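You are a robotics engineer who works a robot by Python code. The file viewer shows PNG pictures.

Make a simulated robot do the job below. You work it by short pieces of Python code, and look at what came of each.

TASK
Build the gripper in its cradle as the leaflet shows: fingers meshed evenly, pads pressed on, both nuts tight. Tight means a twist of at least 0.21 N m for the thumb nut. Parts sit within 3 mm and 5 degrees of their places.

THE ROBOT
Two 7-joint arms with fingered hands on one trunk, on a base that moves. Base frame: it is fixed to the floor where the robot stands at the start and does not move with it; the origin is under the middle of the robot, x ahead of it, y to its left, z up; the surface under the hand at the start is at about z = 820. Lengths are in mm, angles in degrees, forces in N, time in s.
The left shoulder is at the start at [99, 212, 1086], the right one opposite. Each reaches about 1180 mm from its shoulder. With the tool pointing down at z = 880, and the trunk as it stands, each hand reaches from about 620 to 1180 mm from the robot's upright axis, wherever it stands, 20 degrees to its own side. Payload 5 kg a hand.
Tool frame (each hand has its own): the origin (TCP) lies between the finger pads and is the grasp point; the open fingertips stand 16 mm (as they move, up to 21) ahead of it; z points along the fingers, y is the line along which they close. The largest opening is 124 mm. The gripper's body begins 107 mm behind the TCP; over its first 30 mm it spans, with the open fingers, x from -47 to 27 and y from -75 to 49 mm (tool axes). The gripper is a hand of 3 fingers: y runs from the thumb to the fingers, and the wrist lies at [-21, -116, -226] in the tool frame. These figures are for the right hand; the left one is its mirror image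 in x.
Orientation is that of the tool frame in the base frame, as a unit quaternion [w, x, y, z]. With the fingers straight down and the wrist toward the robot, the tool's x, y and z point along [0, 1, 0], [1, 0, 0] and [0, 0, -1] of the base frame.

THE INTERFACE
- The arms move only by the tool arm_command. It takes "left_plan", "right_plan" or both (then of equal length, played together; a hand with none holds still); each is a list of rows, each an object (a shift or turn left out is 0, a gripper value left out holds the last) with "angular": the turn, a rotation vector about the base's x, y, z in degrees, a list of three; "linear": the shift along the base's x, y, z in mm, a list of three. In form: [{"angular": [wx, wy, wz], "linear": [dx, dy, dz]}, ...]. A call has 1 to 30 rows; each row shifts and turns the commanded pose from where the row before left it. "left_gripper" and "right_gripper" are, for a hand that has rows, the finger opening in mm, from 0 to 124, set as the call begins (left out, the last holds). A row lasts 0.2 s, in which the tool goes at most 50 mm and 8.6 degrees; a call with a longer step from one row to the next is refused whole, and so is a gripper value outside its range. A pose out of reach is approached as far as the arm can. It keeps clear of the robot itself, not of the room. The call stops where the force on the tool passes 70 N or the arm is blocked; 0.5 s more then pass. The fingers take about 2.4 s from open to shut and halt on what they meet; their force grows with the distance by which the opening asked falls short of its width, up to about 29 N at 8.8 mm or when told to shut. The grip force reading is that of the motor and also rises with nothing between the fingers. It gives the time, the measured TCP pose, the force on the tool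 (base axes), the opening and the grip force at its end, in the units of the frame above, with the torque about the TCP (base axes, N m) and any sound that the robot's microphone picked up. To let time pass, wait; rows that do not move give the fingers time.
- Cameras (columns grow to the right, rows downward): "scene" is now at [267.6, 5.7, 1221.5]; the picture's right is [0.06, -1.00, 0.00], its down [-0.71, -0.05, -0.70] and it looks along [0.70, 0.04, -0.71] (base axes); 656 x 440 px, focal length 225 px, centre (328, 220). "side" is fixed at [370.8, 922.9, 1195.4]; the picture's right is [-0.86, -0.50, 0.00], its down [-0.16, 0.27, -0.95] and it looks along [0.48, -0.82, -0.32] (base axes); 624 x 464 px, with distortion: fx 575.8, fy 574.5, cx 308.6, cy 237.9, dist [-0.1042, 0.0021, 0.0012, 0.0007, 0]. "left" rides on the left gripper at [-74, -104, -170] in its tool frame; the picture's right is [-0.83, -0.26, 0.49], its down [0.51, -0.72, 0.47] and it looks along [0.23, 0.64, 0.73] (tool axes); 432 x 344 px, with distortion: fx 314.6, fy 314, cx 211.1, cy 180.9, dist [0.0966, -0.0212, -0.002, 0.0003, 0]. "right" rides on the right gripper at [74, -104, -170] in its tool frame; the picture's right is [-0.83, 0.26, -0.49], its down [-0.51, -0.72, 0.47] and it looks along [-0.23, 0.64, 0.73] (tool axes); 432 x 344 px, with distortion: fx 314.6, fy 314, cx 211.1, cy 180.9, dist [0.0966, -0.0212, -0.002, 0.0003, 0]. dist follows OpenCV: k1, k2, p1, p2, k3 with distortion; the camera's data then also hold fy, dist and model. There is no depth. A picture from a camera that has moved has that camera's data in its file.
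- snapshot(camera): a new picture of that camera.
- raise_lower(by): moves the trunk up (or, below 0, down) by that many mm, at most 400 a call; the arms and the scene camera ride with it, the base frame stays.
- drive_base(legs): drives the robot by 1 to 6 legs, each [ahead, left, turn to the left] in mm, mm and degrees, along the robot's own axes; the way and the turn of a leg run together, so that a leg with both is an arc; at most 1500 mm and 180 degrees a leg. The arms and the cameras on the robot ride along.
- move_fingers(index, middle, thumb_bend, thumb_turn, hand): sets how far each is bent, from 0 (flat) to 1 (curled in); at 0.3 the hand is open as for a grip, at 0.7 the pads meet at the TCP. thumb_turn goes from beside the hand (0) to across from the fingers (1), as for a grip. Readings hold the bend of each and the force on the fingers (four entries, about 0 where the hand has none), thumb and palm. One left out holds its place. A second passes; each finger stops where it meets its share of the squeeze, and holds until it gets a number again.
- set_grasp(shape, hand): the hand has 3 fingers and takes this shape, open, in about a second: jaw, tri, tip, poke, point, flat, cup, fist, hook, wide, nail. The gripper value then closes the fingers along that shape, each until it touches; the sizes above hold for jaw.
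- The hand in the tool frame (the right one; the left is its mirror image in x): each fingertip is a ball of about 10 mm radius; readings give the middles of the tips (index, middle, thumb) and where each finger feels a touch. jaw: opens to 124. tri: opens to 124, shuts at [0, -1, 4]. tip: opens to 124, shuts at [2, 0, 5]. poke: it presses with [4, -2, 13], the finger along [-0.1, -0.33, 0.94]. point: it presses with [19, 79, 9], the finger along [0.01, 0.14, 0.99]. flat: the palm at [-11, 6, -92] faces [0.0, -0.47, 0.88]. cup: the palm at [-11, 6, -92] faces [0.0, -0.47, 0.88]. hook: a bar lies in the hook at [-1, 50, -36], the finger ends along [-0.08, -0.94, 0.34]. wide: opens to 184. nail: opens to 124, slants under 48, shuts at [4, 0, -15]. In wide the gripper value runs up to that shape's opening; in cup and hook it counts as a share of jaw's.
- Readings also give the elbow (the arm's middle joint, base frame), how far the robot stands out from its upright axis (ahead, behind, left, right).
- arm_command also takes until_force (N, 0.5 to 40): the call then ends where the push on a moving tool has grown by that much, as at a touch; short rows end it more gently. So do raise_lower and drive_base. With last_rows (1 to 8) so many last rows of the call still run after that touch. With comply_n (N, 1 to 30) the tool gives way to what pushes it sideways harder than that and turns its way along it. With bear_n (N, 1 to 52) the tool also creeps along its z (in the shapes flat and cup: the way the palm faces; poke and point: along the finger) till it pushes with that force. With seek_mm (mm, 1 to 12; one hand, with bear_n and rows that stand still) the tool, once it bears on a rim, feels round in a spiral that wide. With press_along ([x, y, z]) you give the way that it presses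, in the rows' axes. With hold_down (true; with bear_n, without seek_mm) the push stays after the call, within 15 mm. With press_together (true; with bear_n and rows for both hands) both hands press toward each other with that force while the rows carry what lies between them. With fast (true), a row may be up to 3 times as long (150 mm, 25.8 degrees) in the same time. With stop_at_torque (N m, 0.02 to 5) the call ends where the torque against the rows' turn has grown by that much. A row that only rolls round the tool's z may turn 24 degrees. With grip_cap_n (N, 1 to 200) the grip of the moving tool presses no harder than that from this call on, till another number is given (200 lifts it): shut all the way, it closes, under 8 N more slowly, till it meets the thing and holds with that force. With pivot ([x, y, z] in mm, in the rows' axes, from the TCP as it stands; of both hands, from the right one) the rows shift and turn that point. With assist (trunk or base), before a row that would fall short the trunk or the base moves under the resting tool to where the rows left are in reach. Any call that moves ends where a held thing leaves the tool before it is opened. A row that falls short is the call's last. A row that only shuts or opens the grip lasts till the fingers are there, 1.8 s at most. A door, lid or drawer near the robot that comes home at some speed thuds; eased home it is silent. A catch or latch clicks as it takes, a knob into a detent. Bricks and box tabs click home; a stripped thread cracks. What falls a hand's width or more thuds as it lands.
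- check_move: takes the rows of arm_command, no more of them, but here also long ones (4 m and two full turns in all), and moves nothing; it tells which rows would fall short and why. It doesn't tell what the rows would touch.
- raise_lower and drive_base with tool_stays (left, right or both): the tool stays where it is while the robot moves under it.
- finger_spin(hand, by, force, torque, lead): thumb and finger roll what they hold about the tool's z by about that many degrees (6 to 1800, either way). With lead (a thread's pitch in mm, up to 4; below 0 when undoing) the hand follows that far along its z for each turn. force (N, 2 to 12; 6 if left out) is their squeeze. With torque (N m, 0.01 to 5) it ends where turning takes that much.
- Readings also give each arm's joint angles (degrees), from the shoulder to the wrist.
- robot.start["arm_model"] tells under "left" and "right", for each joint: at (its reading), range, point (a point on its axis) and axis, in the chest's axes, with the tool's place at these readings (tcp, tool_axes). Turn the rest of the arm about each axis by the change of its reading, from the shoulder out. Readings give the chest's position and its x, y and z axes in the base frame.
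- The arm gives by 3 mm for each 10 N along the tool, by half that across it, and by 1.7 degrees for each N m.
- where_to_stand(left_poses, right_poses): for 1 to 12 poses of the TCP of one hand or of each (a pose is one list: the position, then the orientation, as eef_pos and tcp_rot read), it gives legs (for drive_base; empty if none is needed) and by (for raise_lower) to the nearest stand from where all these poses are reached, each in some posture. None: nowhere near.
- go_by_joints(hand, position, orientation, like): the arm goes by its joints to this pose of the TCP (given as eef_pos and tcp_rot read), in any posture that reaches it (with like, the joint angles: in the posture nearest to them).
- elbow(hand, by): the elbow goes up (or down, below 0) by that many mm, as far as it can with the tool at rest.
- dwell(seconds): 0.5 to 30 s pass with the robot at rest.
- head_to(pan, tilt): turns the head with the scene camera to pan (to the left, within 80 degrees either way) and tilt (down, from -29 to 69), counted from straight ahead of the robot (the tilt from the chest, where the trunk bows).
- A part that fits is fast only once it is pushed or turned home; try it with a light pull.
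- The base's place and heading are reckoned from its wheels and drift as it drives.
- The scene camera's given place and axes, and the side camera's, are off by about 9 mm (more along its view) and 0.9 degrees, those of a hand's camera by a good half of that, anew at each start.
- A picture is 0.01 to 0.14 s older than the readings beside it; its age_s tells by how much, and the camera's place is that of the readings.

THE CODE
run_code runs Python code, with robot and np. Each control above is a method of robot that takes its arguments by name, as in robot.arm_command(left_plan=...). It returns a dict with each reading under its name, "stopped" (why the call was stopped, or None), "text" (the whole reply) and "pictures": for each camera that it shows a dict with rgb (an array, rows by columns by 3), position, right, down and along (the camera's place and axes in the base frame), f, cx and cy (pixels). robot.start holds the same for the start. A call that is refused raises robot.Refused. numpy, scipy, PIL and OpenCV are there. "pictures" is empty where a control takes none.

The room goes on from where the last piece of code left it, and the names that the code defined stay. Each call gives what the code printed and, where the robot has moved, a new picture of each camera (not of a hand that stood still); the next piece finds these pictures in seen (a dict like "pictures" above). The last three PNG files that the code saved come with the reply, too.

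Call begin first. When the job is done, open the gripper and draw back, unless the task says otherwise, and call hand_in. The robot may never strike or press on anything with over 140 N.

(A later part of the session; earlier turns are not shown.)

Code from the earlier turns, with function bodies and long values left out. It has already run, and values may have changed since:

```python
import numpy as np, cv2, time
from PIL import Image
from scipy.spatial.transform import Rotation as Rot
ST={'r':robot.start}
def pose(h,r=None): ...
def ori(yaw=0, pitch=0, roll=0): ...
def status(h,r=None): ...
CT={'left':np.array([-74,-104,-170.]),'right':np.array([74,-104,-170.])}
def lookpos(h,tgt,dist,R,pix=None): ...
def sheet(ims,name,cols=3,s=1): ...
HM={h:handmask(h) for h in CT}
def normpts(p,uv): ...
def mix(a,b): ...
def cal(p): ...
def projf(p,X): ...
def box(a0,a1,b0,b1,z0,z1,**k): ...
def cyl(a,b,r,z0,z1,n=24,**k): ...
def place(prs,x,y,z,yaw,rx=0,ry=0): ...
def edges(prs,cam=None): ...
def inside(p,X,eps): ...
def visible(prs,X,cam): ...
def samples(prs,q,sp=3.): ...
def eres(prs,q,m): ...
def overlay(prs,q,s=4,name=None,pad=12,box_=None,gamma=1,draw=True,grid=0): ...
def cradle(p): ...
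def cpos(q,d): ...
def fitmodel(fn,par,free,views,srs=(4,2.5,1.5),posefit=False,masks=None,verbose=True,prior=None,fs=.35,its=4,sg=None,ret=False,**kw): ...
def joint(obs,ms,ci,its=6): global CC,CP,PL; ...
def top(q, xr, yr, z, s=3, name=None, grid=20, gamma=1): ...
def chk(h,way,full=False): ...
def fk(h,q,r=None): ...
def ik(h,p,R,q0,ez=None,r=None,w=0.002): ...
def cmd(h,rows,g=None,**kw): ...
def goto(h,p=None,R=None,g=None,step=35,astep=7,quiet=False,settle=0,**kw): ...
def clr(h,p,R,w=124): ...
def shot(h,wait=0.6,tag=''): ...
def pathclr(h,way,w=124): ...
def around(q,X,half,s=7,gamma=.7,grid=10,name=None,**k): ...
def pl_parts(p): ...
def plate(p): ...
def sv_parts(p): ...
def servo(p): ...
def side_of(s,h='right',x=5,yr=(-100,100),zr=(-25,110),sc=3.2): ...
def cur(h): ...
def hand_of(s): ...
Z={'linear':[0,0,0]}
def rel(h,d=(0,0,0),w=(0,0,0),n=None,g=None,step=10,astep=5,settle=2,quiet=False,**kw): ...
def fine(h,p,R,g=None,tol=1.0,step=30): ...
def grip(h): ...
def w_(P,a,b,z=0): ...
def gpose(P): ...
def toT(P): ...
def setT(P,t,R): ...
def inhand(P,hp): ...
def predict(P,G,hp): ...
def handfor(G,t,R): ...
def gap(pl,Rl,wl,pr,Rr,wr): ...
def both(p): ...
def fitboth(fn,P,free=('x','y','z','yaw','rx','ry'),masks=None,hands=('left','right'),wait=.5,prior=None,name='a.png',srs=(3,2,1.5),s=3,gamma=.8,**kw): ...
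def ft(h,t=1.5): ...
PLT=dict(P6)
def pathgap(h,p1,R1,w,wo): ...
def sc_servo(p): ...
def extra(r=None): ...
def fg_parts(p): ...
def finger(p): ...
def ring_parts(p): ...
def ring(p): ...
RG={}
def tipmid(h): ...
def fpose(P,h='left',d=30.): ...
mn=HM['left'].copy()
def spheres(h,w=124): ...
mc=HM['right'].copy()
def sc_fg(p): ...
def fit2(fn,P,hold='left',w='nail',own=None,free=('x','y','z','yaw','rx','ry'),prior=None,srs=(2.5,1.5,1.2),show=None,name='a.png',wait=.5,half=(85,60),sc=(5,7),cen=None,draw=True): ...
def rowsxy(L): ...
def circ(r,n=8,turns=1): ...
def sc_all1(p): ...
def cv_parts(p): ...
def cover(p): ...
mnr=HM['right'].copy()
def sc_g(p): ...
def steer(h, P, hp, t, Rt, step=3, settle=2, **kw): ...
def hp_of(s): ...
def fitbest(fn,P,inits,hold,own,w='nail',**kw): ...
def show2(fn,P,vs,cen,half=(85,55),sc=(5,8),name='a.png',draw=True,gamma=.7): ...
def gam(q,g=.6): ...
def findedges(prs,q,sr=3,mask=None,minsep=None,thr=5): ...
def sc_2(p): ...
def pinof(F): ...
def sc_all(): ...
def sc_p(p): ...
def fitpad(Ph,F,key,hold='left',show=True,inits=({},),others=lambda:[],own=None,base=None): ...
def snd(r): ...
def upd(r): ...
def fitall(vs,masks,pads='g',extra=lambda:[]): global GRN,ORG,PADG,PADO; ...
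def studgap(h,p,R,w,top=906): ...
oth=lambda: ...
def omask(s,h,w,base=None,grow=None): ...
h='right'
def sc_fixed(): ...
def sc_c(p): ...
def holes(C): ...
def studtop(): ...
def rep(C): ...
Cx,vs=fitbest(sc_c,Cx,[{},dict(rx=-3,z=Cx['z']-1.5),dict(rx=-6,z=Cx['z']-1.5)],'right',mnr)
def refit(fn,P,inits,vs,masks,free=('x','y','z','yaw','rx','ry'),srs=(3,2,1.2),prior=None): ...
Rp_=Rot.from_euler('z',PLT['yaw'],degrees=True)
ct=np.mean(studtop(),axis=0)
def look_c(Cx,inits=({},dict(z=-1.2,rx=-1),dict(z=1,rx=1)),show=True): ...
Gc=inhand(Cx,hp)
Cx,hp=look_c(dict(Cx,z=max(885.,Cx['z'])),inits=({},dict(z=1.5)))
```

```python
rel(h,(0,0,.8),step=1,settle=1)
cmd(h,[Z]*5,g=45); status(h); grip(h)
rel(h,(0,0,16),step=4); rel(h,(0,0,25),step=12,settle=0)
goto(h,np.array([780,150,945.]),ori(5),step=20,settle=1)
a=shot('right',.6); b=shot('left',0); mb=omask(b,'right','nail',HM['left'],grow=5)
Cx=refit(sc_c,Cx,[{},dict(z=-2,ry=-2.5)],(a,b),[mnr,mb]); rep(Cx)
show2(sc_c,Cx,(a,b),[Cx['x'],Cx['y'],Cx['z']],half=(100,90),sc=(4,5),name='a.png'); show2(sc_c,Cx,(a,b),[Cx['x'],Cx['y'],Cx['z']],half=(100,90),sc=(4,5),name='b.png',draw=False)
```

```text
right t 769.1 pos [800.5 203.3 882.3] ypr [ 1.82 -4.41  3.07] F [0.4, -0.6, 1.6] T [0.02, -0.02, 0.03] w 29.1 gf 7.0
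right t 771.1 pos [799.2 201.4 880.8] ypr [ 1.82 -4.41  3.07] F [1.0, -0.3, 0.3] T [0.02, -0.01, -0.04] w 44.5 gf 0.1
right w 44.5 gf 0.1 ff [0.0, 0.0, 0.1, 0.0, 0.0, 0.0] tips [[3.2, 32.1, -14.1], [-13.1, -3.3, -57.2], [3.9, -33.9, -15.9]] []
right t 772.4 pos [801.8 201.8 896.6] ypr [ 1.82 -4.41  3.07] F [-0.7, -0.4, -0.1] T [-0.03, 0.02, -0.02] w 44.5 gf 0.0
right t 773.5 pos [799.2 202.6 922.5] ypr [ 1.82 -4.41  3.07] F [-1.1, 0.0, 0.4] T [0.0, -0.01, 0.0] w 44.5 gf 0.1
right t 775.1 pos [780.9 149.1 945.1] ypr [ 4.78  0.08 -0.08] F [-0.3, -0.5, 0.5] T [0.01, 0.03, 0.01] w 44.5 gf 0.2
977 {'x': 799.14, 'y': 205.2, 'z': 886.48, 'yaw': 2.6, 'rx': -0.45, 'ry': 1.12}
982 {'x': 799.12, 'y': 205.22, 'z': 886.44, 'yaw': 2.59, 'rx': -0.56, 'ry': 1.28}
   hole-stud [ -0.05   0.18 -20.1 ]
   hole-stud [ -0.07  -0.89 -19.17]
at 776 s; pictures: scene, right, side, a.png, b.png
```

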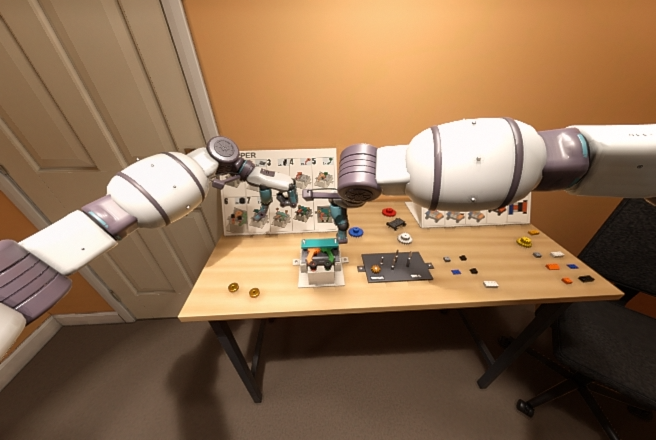

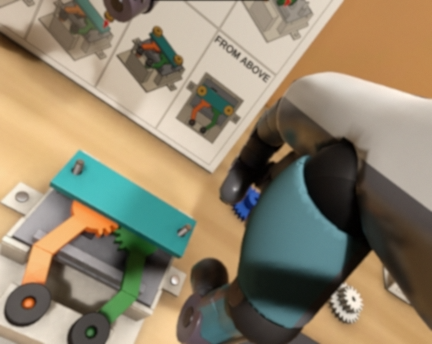

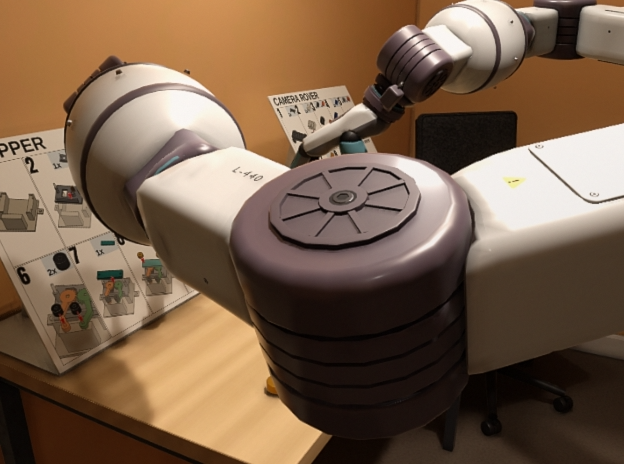

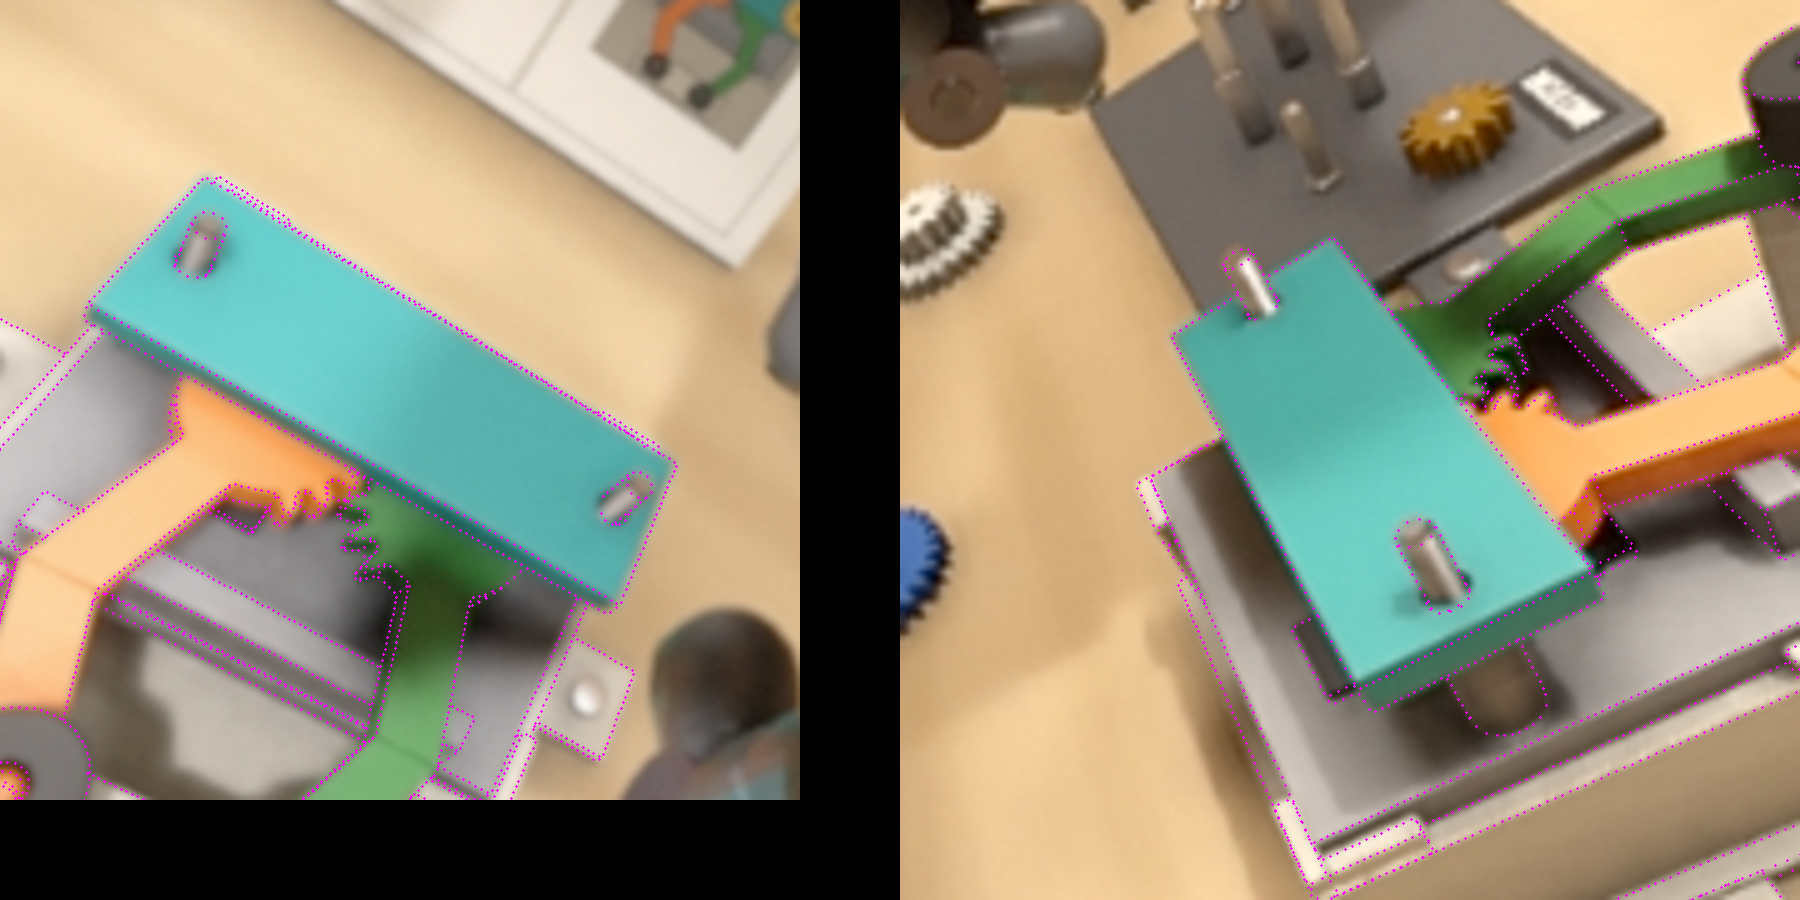

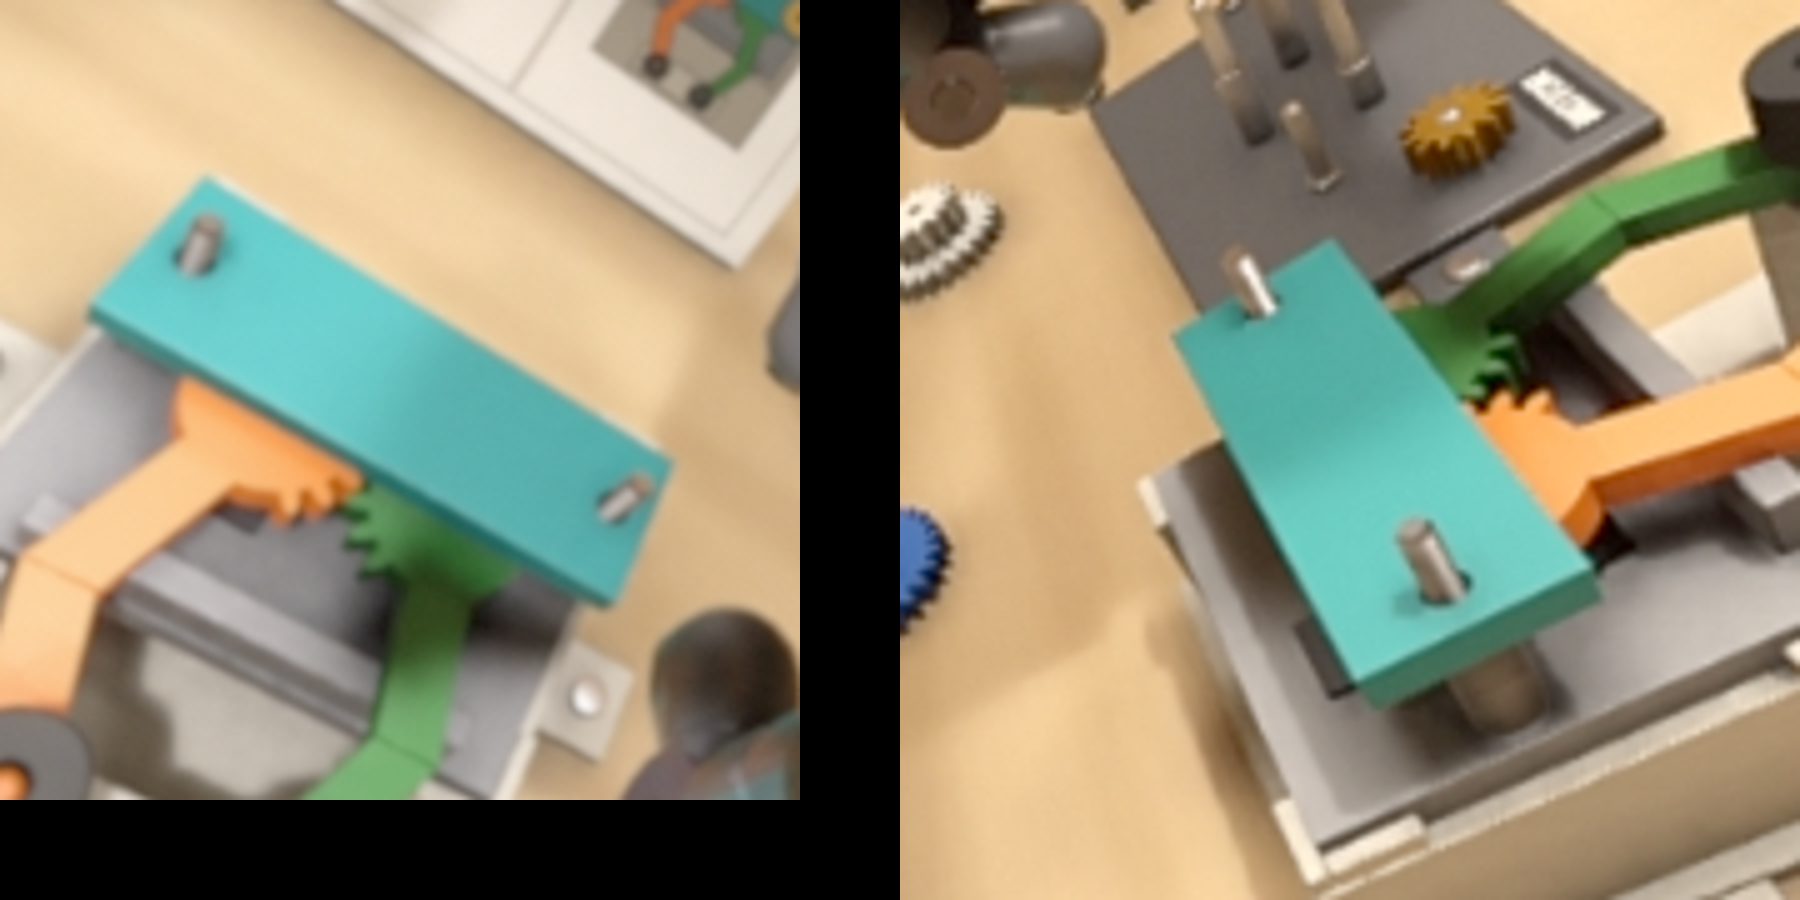

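```python
CVf=Cx
st=studtop(); print(st)
for yaw in (60,75,90,100,110):
  for pit in (20,30):
    for d in (290,320):
        R1=ori(yaw,pit); pw=lookpos('right',st[1]+[0,10,0],d,R1,(105,165))
        g_=min(gap(st[1]+[0,4,z_],ori(yl),'nail',pw,R1,'curl') for yl in (0,) for z_ in (-20,0,30))
        g2=min(gap(st[1]+[0,4,z_],ori(yl),'nail',pw,R1,'curl') for yl in (-30,30) for z_ in (-20,0,30))
        print(yaw,pit,d,pw.round(),round(g_),round(g2),clr('right',pw,R1,'curl'),(pw+R1.apply(CT['right'])).round())
```

```text
[array([797.03, 252.4 , 906.08]), array([801.35, 158.75, 906.08])]
60 20 290 [843.  55. 952.] 45 23 {'leaf': 155, 'leaf2': 228, 'wall': 270, 'zmin': 924} [ 702.  -44. 1076.]
60 20 320 [833.  33. 969.] 65 29 {'leaf': 182, 'leaf2': 232, 'wall': 282, 'zmin': 942} [ 691.  -66. 1094.]
60 30 290 [840.  49. 938.] 55 29 {'leaf': 162, 'leaf2': 215, 'wall': 278, 'zmin': 892} [ 689.  -66. 1033.]
60 30 320 [828.  25. 951.] 80 27 {'leaf': 189, 'leaf2': 216, 'wall': 291, 'zmin': 906} [ 677.  -91. 1046.]
75 20 290 [871.  70. 952.] 40 18 {'leaf': 126, 'leaf2': 190, 'wall': 243, 'zmin': 924} [ 760.  -62. 1076.]
75 20 320 [867.  46. 969.] 59 45 {'leaf': 149, 'leaf2': 189, 'wall': 249, 'zmin': 942} [ 756.  -86. 1094.]
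75 30 290 [870.  63. 938.] 50 27 {'leaf': 130, 'leaf2': 169, 'wall': 248, 'zmin': 892} [ 754.  -88. 1033.]
75 30 320 [865.  37. 951.] 74 54 {'leaf': 155, 'leaf2': 173, 'wall': 254, 'zmin': 906} [ 749. -114. 1046.]
90 20 290 [895.  91. 952.] 29 15 {'leaf': 100, 'leaf2': 134, 'wall': 184, 'zmin': 924} [ 821.  -65. 1076.]
90 20 320 [897.  67. 969.] 56 38 {'leaf': 117, 'leaf2': 134, 'wall': 183, 'zmin': 942} [ 824.  -89. 1094.]
90 30 290 [895.  84. 938.] 40 21 {'leaf': 100, 'leaf2': 102, 'wall': 185, 'zmin': 892} [ 821.  -91. 1033.]
90 30 320 [897.  58. 951.] 67 46 {'leaf': 119, 'leaf2': 103, 'wall': 185, 'zmin': 906} [ 824. -118. 1046.]
100 20 290 [907. 109. 952.] 22 18 {'leaf': 88, 'leaf2': 110, 'wall': 138, 'zmin': 924} [ 862.  -58. 1076.]
100 20 320 [913.  85. 969.] 49 38 {'leaf': 98, 'leaf2': 102, 'wall': 133, 'zmin': 942} [ 868.  -82. 1094.]
100 30 290 [908. 102. 938.] 32 22 {'leaf': 83, 'leaf2': 68, 'wall': 134, 'zmin': 892} [ 866.  -84. 1033.]
100 30 320 [915.  76. 951.] 59 44 {'leaf': 96, 'leaf2': 60, 'wall': 129, 'zmin': 906} [ 873. -110. 1046.]
110 20 290 [916. 128. 952.] 18 24 {'leaf': 81, 'leaf2': 102, 'wall': 97, 'zmin': 924} [ 900.  -44. 1076.]
110 20 320 [926. 106. 969.] 43 41 {'leaf': 83, 'leaf2': 87, 'wall': 88, 'zmin': 942} [ 911.  -66. 1094.]
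110 30 290 [918. 121. 938.] 26 26 {'leaf': 72, 'leaf2': 56, 'wall': 87, 'zmin': 892} [ 909.  -69. 1033.]
110 30 320 [929.  97. 951.] 52 45 {'leaf': 75, 'leaf2': 37, 'wall': 78, 'zmin': 906} [ 920.  -93. 1046.]
at 776 s; pictures: none, as the robot has not moved
```

```python
RW=ori(85,22); PW=lookpos('right',st[1]+[0,10,0],295,RW,(105,165)); print(PW)
wr=[(np.array([800,60,985.]),ori(20,3)),(np.array([850,50,985.]),ori(70,12)),(PW,RW)]
pathclr('right',wr,'curl'); chk('right',wr)
goto('right',*wr[0])
upd(robot.set_grasp(shape='wide',hand='right')); upd(robot.dwell(seconds=2)); upd(robot.move_fingers(index=1,middle=1,hand='right')); upd(robot.dwell(seconds=3))
for p,R in wr[1:]: goto('right',p,R,settle=1)
h='left'; R0=ori(0)
wl=[(np.array([820,350,985.]),ori(-50,5)),(np.array([730,420,950.]),ori(-10)),(np.array([680,410,900.]),R0)]
pathclr(h,wl,'curl'); chk(h,wl+[(np.array([668,385,816.]),R0)])
for p,R in wl[:2]: goto(h,p,R)
upd(robot.set_grasp(shape='nail',hand=h)); upd(robot.dwell(seconds=1)); cmd(h,[Z]*12,g=39); grip(h); print(tipmid(h))
goto(h,*wl[2],settle=1); s1=shot(h,.7)
goto(h,np.array([668,385,850.]),R0,step=15,settle=1); s2=shot(h,.7)
N2,dp=fitmodel(ring,dict(RG['nut2'],z=821,yaw=0.),['x','y','r','h'],[s1,s2],srs=(5,2.5,1.5),masks=[mn]*2,thr=4)
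ims=[]
for q in (s1,s2):
    u=projf(cal(q),np.array([N2['x'],N2['y'],N2['z']+5])); ims.append(overlay(ring(N2),cal(q),10,gamma=.7,box_=(u[0]-38,u[1]-38,u[0]+38,u[1]+38)))
sheet(ims,'a.png',2)
```

```text
[887.39  77.65 951.87]
[800.  60. 985.] {'leaf': 171, 'leaf2': 283, 'wall': 298, 'zmin': 953}
[850.  50. 985.] {'leaf': 161, 'leaf2': 223, 'wall': 262, 'zmin': 972}
[887.4  77.6 951.9] {'leaf': 112, 'leaf2': 146, 'wall': 209, 'zmin': 921}
right every row is in reach
right t 776.7 pos [799.8  61.1 984.9] ypr [19.89  2.96 -0.02] F [-0.2, 0.3, -0.2] T [0.02, 0.01, 0.01] w 44.5 gf 0.1
right t 786.3 pos [850.3  50.7 985.2] ypr [70.46 12.04 -0.26] F [0.2, 1.3, 0.6] T [0.0, 0.02, 0.02] w 94.3 gf 0.1
right t 787.8 pos [887.4  78.1 950.1] ypr [84.8  22.16  0.32] F [-0.6, -0.1, -0.1] T [0.02, -0.01, 0.02] w 77.8 gf 0.0
[820. 350. 985.] {'leaf': 96, 'leaf2': 446, 'wall': 187, 'zmin': 925}
[730. 420. 950.] {'leaf': 152, 'leaf2': 513, 'wall': 269, 'zmin': 959}
[680. 410. 900.] {'leaf': 205, 'leaf2': 608, 'wall': 347, 'zmin': 909}
left every row is in reach
left t 789.5 pos [818.9 349.1 986.2] ypr [-49.97   4.96  -0.1 ] F [0.6, 1.1, 1.5] T [0.02, -0.02, -0.02] w 94.0 gf 0.1
left t 791.5 pos [733.2 421.  949.1] ypr [-9.98  0.06  0.25] F [-0.2, 0.4, 0.0] T [-0.01, 0.0, 0.0] w 94.0 gf 0.1
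left w 39.5 gf 0.0 ff [0.0, 0.1, 0.0, 0.1, 0.1, 0.0] tips [[-4.7, 28.8, -14.9], [12.9, -3.8, -55.6], [-2.7, -30.7, -16.3]] []
[ -3.7   -0.95 -15.6 ]
left t 798.7 pos [678.  410.  898.9] ypr [ 0. -0.  0.] F [0.1, -0.3, 0.7] T [0.02, 0.01, -0.01] w 39.5 gf 0.0
left t 800.8 pos [667.2 384.  852.1] ypr [-0.16 -0.    0.16] F [0.4, -0.4, 0.4] T [0.01, 0.01, 0.01] w 39.5 gf 0.0
x=669.12(0.29) y=383.44(0.18) r=13.93(0.16) h=8.78(0.75)
 n [39, 18] med [0.18 0.64]
at 802 s; pictures: scene, right, left, side, a.png
```

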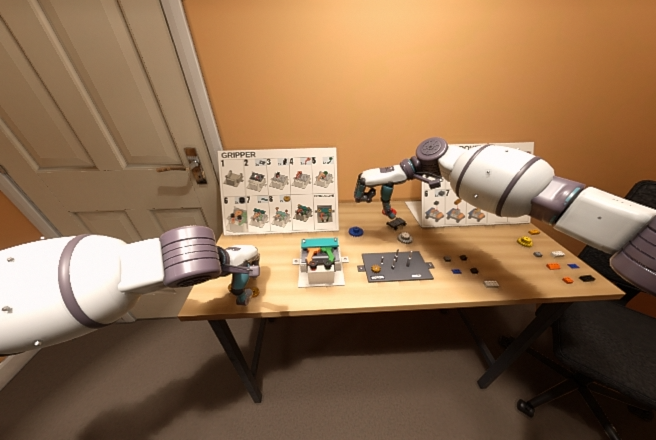

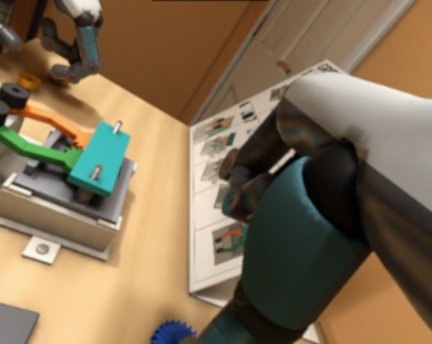

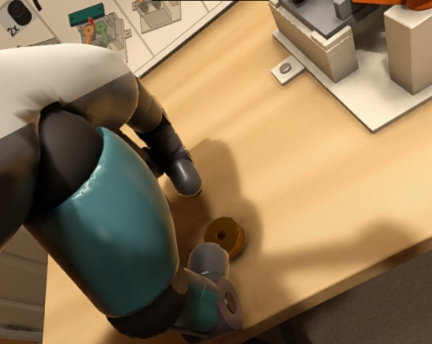

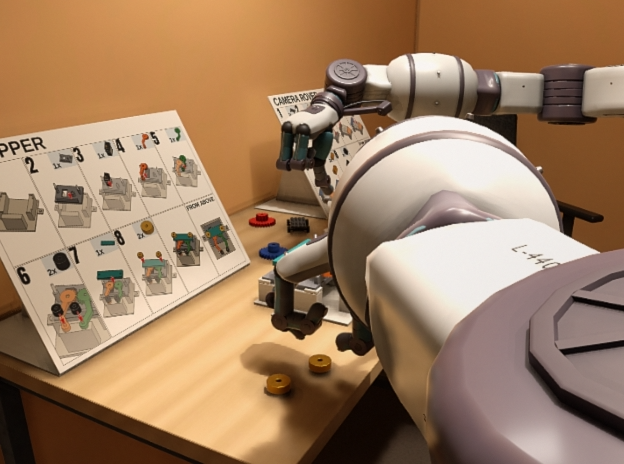

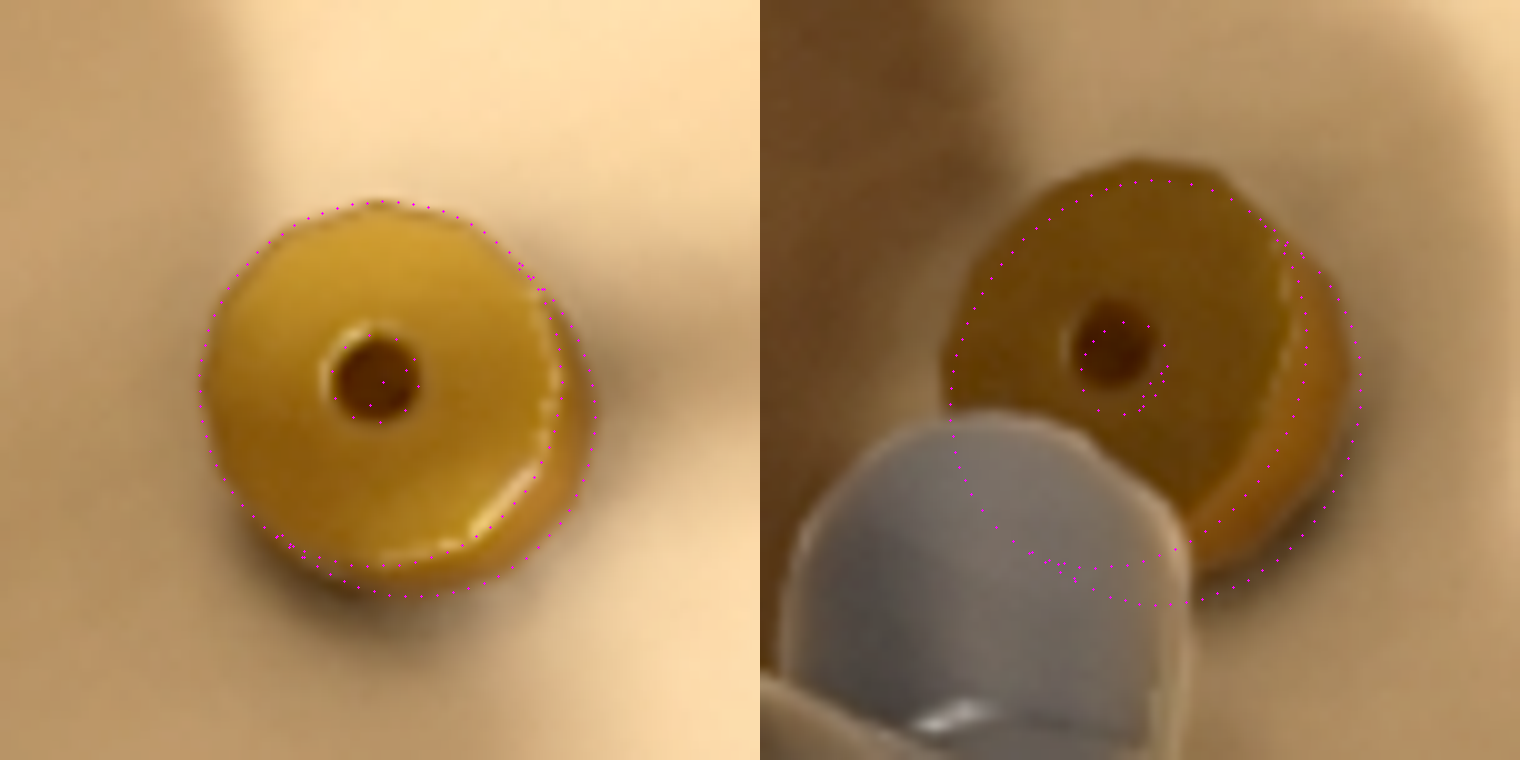

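```python
N2=dict(N2,r=13.7,h=10.,x=670.,y=384.3,z=821.)
N2,dp=fitmodel(ring,N2,['x','y'],[s2],srs=(4,2.5,1.5),masks=[mn],thr=3)
tgt=np.array([N2['x'],N2['y'],0])-R0.apply([-4.0,-.9,0]); print(tgt)
fine(h,np.array([tgt[0],tgt[1],834.]),R0,step=8)
goto(h,np.array([tgt[0],tgt[1],821.]),R0,step=4,settle=2,until_force=5)
s4=shot(h,.5)
Nd,dp=fitmodel(ring,N2,['x','y'],[s4],srs=(4,2.5,1.5),masks=[mn],thr=3)
p,R=pose(h); e=R.inv().apply(np.array([Nd['x'],Nd['y'],Nd['z']])-p); print(e)
u=projf(cal(s4),np.array([Nd['x'],Nd['y'],Nd['z']+5])); sheet([overlay(ring(Nd),cal(s4),8,gamma=.55,box_=(u[0]-55,u[1]-55,u[0]+55,u[1]+55))],'a.png',1)
```

```text
x=670.74(0.20) y=383.43(0.18)
 n [23] med [0.14]
[671.64 387.43   0.  ]
left t 803.5 pos [672.2 387.7 833.3] ypr [-0.08 -0.08  0.24] F [-1.0, 1.0, 0.0] T [0.02, -0.01, -0.01] w 39.5 gf 0.1
left t 804.9 pos [672.  388.1 820.5] ypr [-0.08 -0.08  0.24] F [-0.4, 0.1, 0.1] T [-0.01, -0.03, -0.02] w 39.5 gf 0.0
x=670.87(0.46) y=383.89(0.25)
 n [14] med [0.34]
[-4.21 -1.13 -0.42]
at 805 s; pictures: scene, left, side, a.png
```

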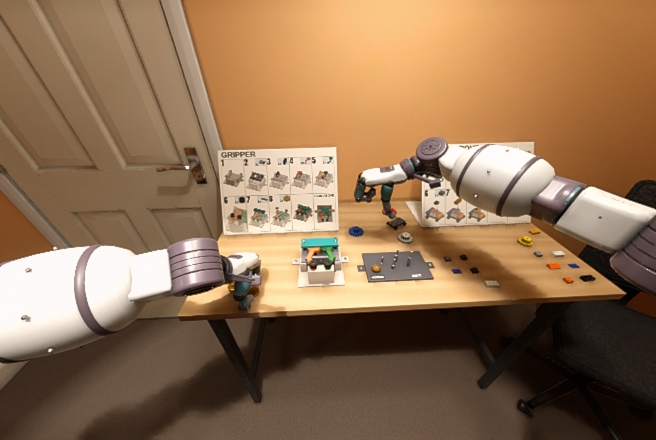

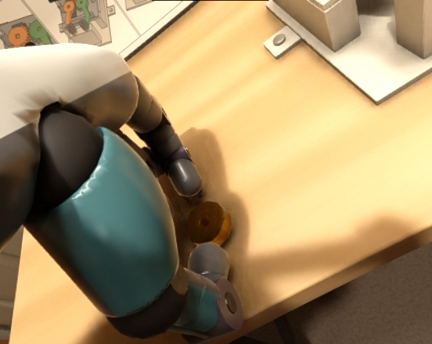

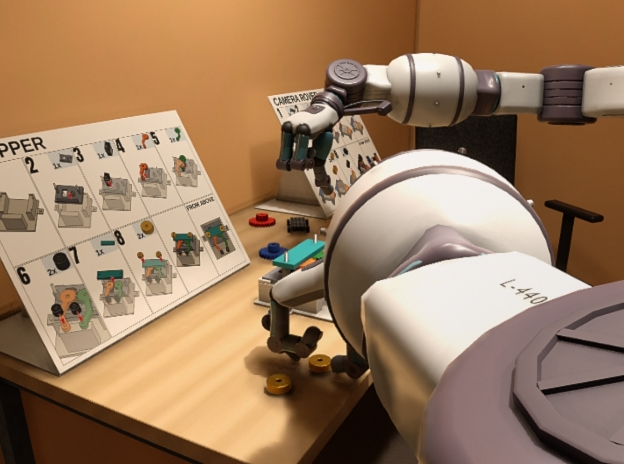

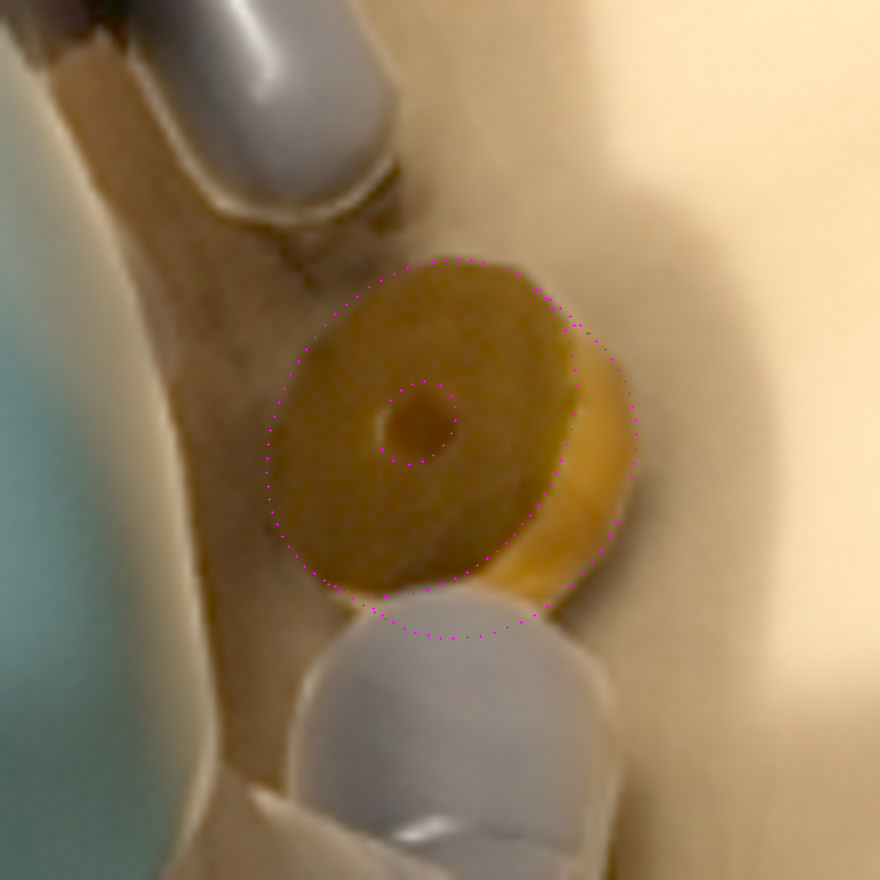

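```python
def pick_nut(Nd):
    cmd(h,[Z]*8,bear_n=3); status(h); grip(h)
    cmd(h,[Z]*10,g=0,grip_cap_n=5,bear_n=3); status(h); grip(h)
    cmd(h,[Z]*4,g=0,grip_cap_n=8,bear_n=3); status(h); grip(h)
    rel(h,(0,0,20),step=5); grip(h)
    s5=shot(h,1.5); p,R=pose(h); grip(h)
    Nh,dp=fitmodel(ring,dict(Nd,z=p[2]+4.5,rx=0,ry=0),['x','y','z','rx','ry'],[s5],srs=(4,2.5,1.5),masks=[mn],thr=3,prior=dict(x=1,y=1,z=1,rx=3,ry=3))
    Gn=inhand(Nh,hp_of(s5)); print(Gn[0])
    sd=robot.snapshot(camera='side')['pictures']['side']; v=projf(sd,np.array([Nh['x'],Nh['y'],Nh['z']]))
    u=projf(cal(s5),np.array([Nh['x'],Nh['y'],Nh['z']+5]))
    im=Image.fromarray(sd['rgb']).crop((int(v[0])-55,int(v[1])-55,int(v[0])+55,int(v[1])+55)).resize((880,880),Image.BICUBIC)
    sheet([overlay(ring(Nh),cal(s5),8,gamma=.55,box_=(u[0]-55,u[1]-55,u[0]+55,u[1]+55)),im],'a.png',2)
    return Nh,Gn
Nh,Gn=pick_nut(Nd)
```

```text
left t 807.6 pos [672.3 388.8 813.8] ypr [ 0.16  0.32 -0.16] F [0.2, 1.1, 3.6] T [-0.04, -0.11, 0.02] w 39.8 gf 0.2
left w 39.8 gf 0.2 ff [3.7, 0.0, 0.1, 0.1, 0.1, 0.0] tips [[-4.7, 28.8, -14.9], [12.9, -3.8, -55.6], [-2.7, -30.7, -16.3]] ['left_touch: [[-8.8, 23.2, -5.3], -, -]']
left t 810.3 pos [672.5 388.  814.2] ypr [0.   0.16 0.  ] F [0.7, -0.1, 3.1] T [-0.03, -0.03, -0.02] w 23.0 gf 5.1
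left w 23.0 gf 5.1 ff [6.4, 0.0, 0.1, 0.0, 4.5, 0.0] tips [[-5.8, 20.2, -14.7], [12.6, -3.8, -69.4], [-3.0, -22.6, -17.4]] ['left_touch: [[-6.0, 13.0, -11.2], -, [-5.3, -15.0, -17.0]]']
left t 811.3 pos [672.7 387.9 814.7] ypr [ 0.    0.24 -0.08] F [-0.1, 1.4, 4.1] T [-0.05, -0.04, 0.02] w 21.7 gf 8.5
left w 21.7 gf 8.5 ff [10.7, 0.1, 0.0, 0.0, 6.9, 0.0] tips [[-5.1, 19.5, -15.2], [12.5, -3.3, -70.5], [-3.0, -22.6, -17.4]] ['left_touch: [[-6.2, 12.7, -11.8], -, [-5.2, -14.7, -17.1]]']
left t 812.6 pos [671.3 387.8 834.3] ypr [0.   0.16 0.  ] F [-0.1, -0.5, 0.4] T [0.04, -0.01, 0.02] w 21.1 gf 8.3
left w 21.1 gf 8.3 ff [6.2, 0.0, 0.1, 0.0, 6.1, 0.1] tips [[-4.8, 20.2, -14.1], [12.5, -3.3, -70.5], [-3.0, -22.6, -17.4]] ['left_touch: [[-4.4, 12.5, -14.9], -, [-5.5, -14.7, -16.6]]']
left w 21.4 gf 8.3 ff [7.3, 0.0, 0.1, 0.0, 7.2, 0.0] tips [[-4.7, 18.7, -14.5], [12.5, -3.3, -70.5], [-3.0, -22.6, -17.4]] ['left_touch: [[-4.1, 12.0, -15.5], -, [-4.8, -13.5, -17.2]]']
x=671.99(0.65) y=383.48(0.34) z=839.28(0.84) rx=-1.30(1.53) ry=1.99(2.38)
 n [14] med [0.14]
[-4.67  0.69 -5.48]
at 814 s; pictures: scene, left, side, a.png
```

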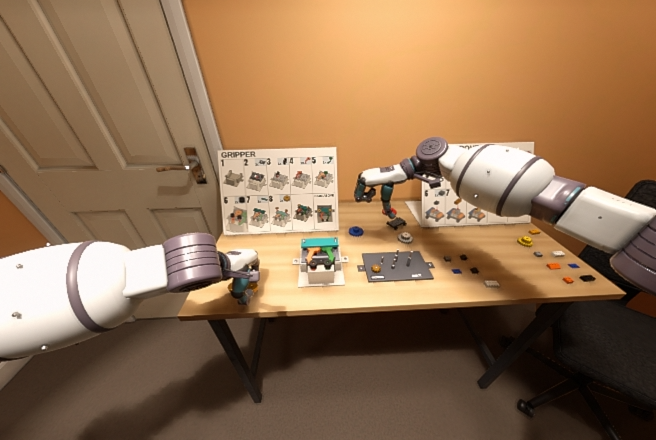

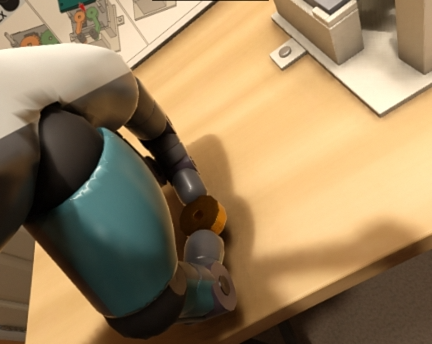

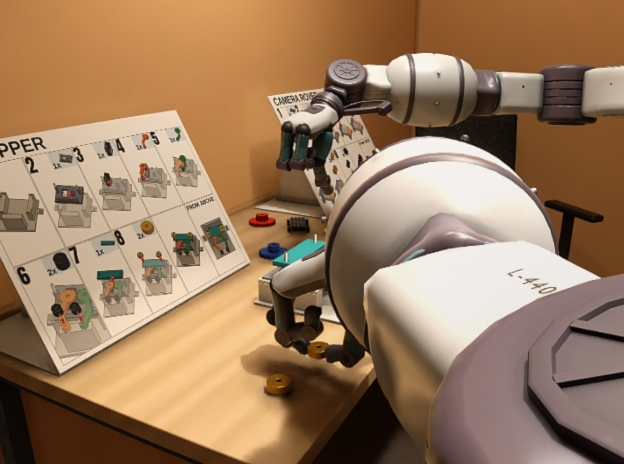

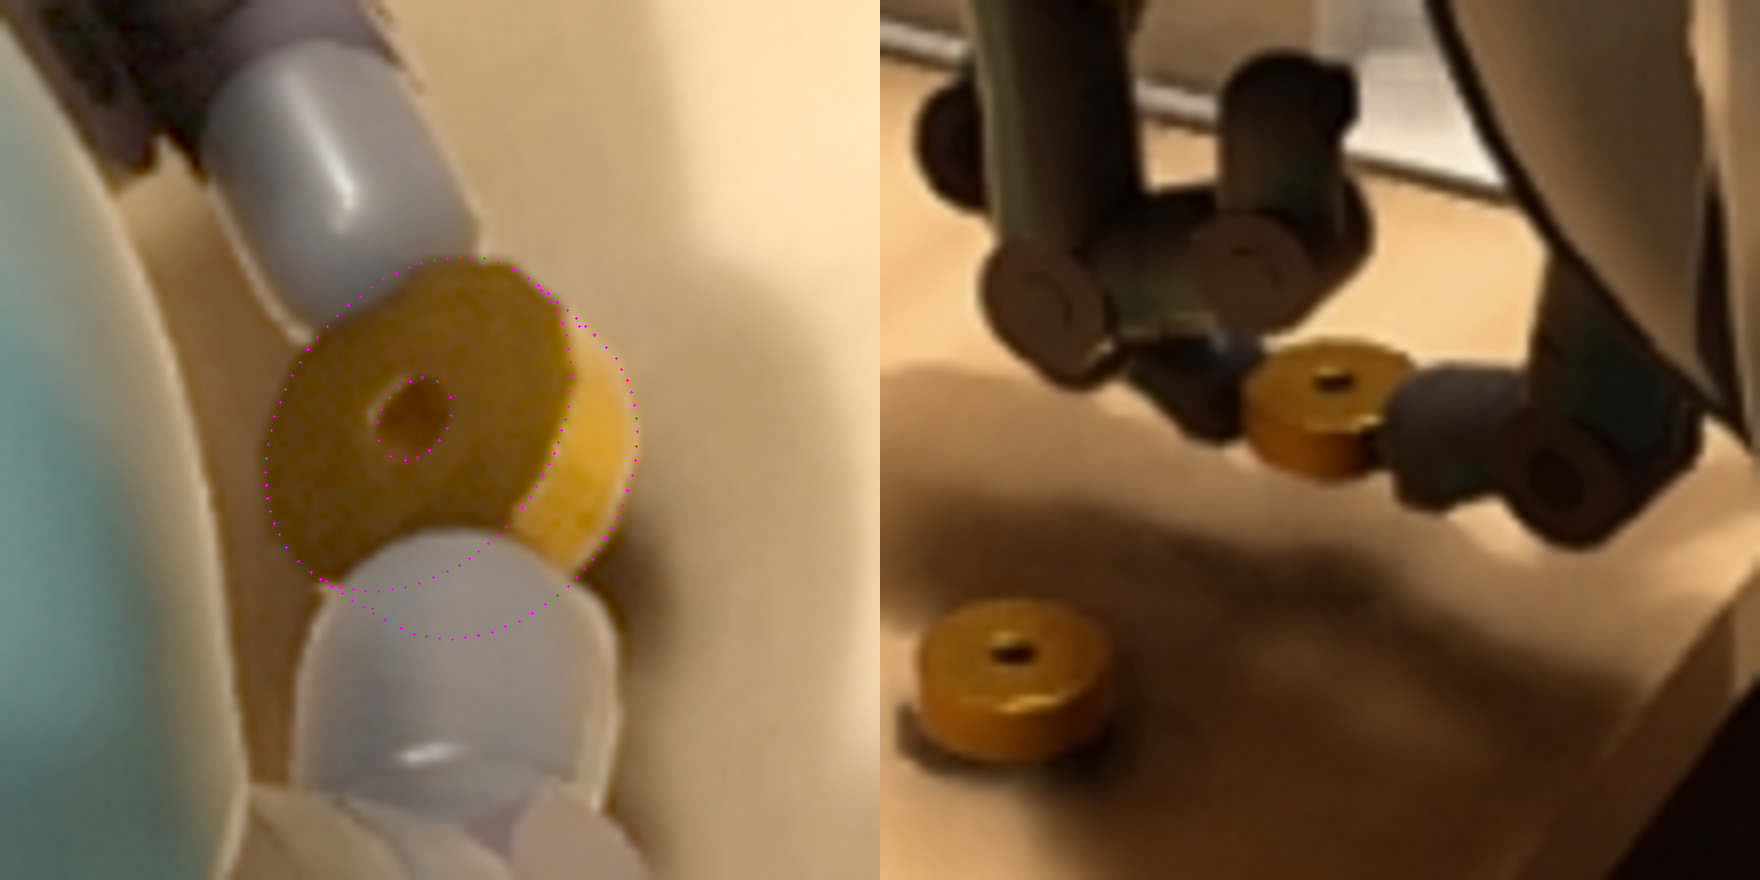

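```python
def sc_f2(): return sc_fixed()+cover(CVf)
NUTS=[]
def sc_n(p): return sc_f2()+sum([ring(n) for n in NUTS],[])+ring(p)
def look_n(Nh,s,inits=({},dict(x=-.7,y=-.5,z=1),dict(x=.7,y=.5,z=-1)),show=True,own=None,w='nail',free=('x','y','z','rx','ry')):
    a=shot('left',.5); b=shot('right',0); mb=omask(b,'left',w,mc); ma=omask(a,'right','curl',mn if own is None else own)
    Nh=refit(sc_n,dict(Nh,yaw=0.),inits,(a,b),[ma,mb],free=free,prior=dict(x=1.5,y=1.5,z=2,rx=3,ry=3))
    print('   nut-stud',(np.array([Nh['x'],Nh['y'],Nh['z']])-s).round(2))
    if show:
        c=[Nh['x'],Nh['y'],Nh['z']+3]; show2(sc_n,Nh,(a,b),c,half=(58,52),sc=(7,8),name='a.png',gamma=.65); show2(sc_n,Nh,(a,b),c,half=(58,52),sc=(7,8),name='b.png',draw=False,gamma=.65)
    return Nh,hp_of(a)
s_=st[1]; Rh=ori(0); ph=s_+[0,0,7]-Rh.apply(Gn[0]); print(ph,pathgap(h,ph+[0,0,25],Rh,'nail','curl'))
goto(h,np.array([685,375,935.]),Rh,step=14)
goto(h,ph+[0,0,25],Rh,step=16); grip(h); goto(h,ph,Rh,step=7,settle=2,until_force=5); grip(h)
Nh=predict(Nh,Gn,pose(h))
Nh,hp=look_n(Nh,s_)
```

```text
[800.66 163.42 907.59] 40.76708727338753
left t 816.2 pos [686.8 373.2 934.2] ypr [-0.08  0.16  0.  ] F [-0.2, -0.6, 0.0] T [0.02, 0.0, 0.02] w 21.4 gf 7.9
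left t 819.8 pos [800.  164.1 930.5] ypr [ 0.   -0.    0.16] F [0.4, 0.9, 0.5] T [0.03, -0.01, -0.01] w 21.4 gf 7.6
left w 21.4 gf 7.6 ff [7.2, 0.1, 0.1, 0.0, 7.2, 0.0] tips [[-4.7, 18.7, -14.5], [12.5, -3.3, -70.5], [-3.0, -22.6, -17.4]] ['left_touch: [[-3.9, 11.7, -15.4], -, [-5.0, -15.0, -16.7]]']
left t 821.2 pos [801.6 163.5 908.8] ypr [ 0. -0.  0.] F [-0.2, 0.3, -0.4] T [0.0, -0.02, 0.0] w 21.4 gf 8.0
left w 21.4 gf 8.0 ff [7.2, 0.1, 0.0, 0.0, 7.1, 0.1] tips [[-4.7, 18.7, -14.5], [12.5, -3.3, -70.5], [-3.0, -22.6, -17.4]] ['left_touch: [[-4.1, 11.5, -14.9], -, [-5.0, -14.9, -15.7]]']
376 {'x': 801.45, 'y': 158.85, 'z': 914.65, 'rx': -0.02, 'ry': 1.07}
374 {'x': 798.75, 'y': 157.82, 'z': 917.03, 'rx': -0.94, 'ry': 2.18}
377 {'x': 801.99, 'y': 159.04, 'z': 914.12, 'rx': -0.25, 'ry': 1.03}
   nut-stud [0.64 0.29 8.04]
at 822 s; pictures: scene, left, side, a.png, b.png
```

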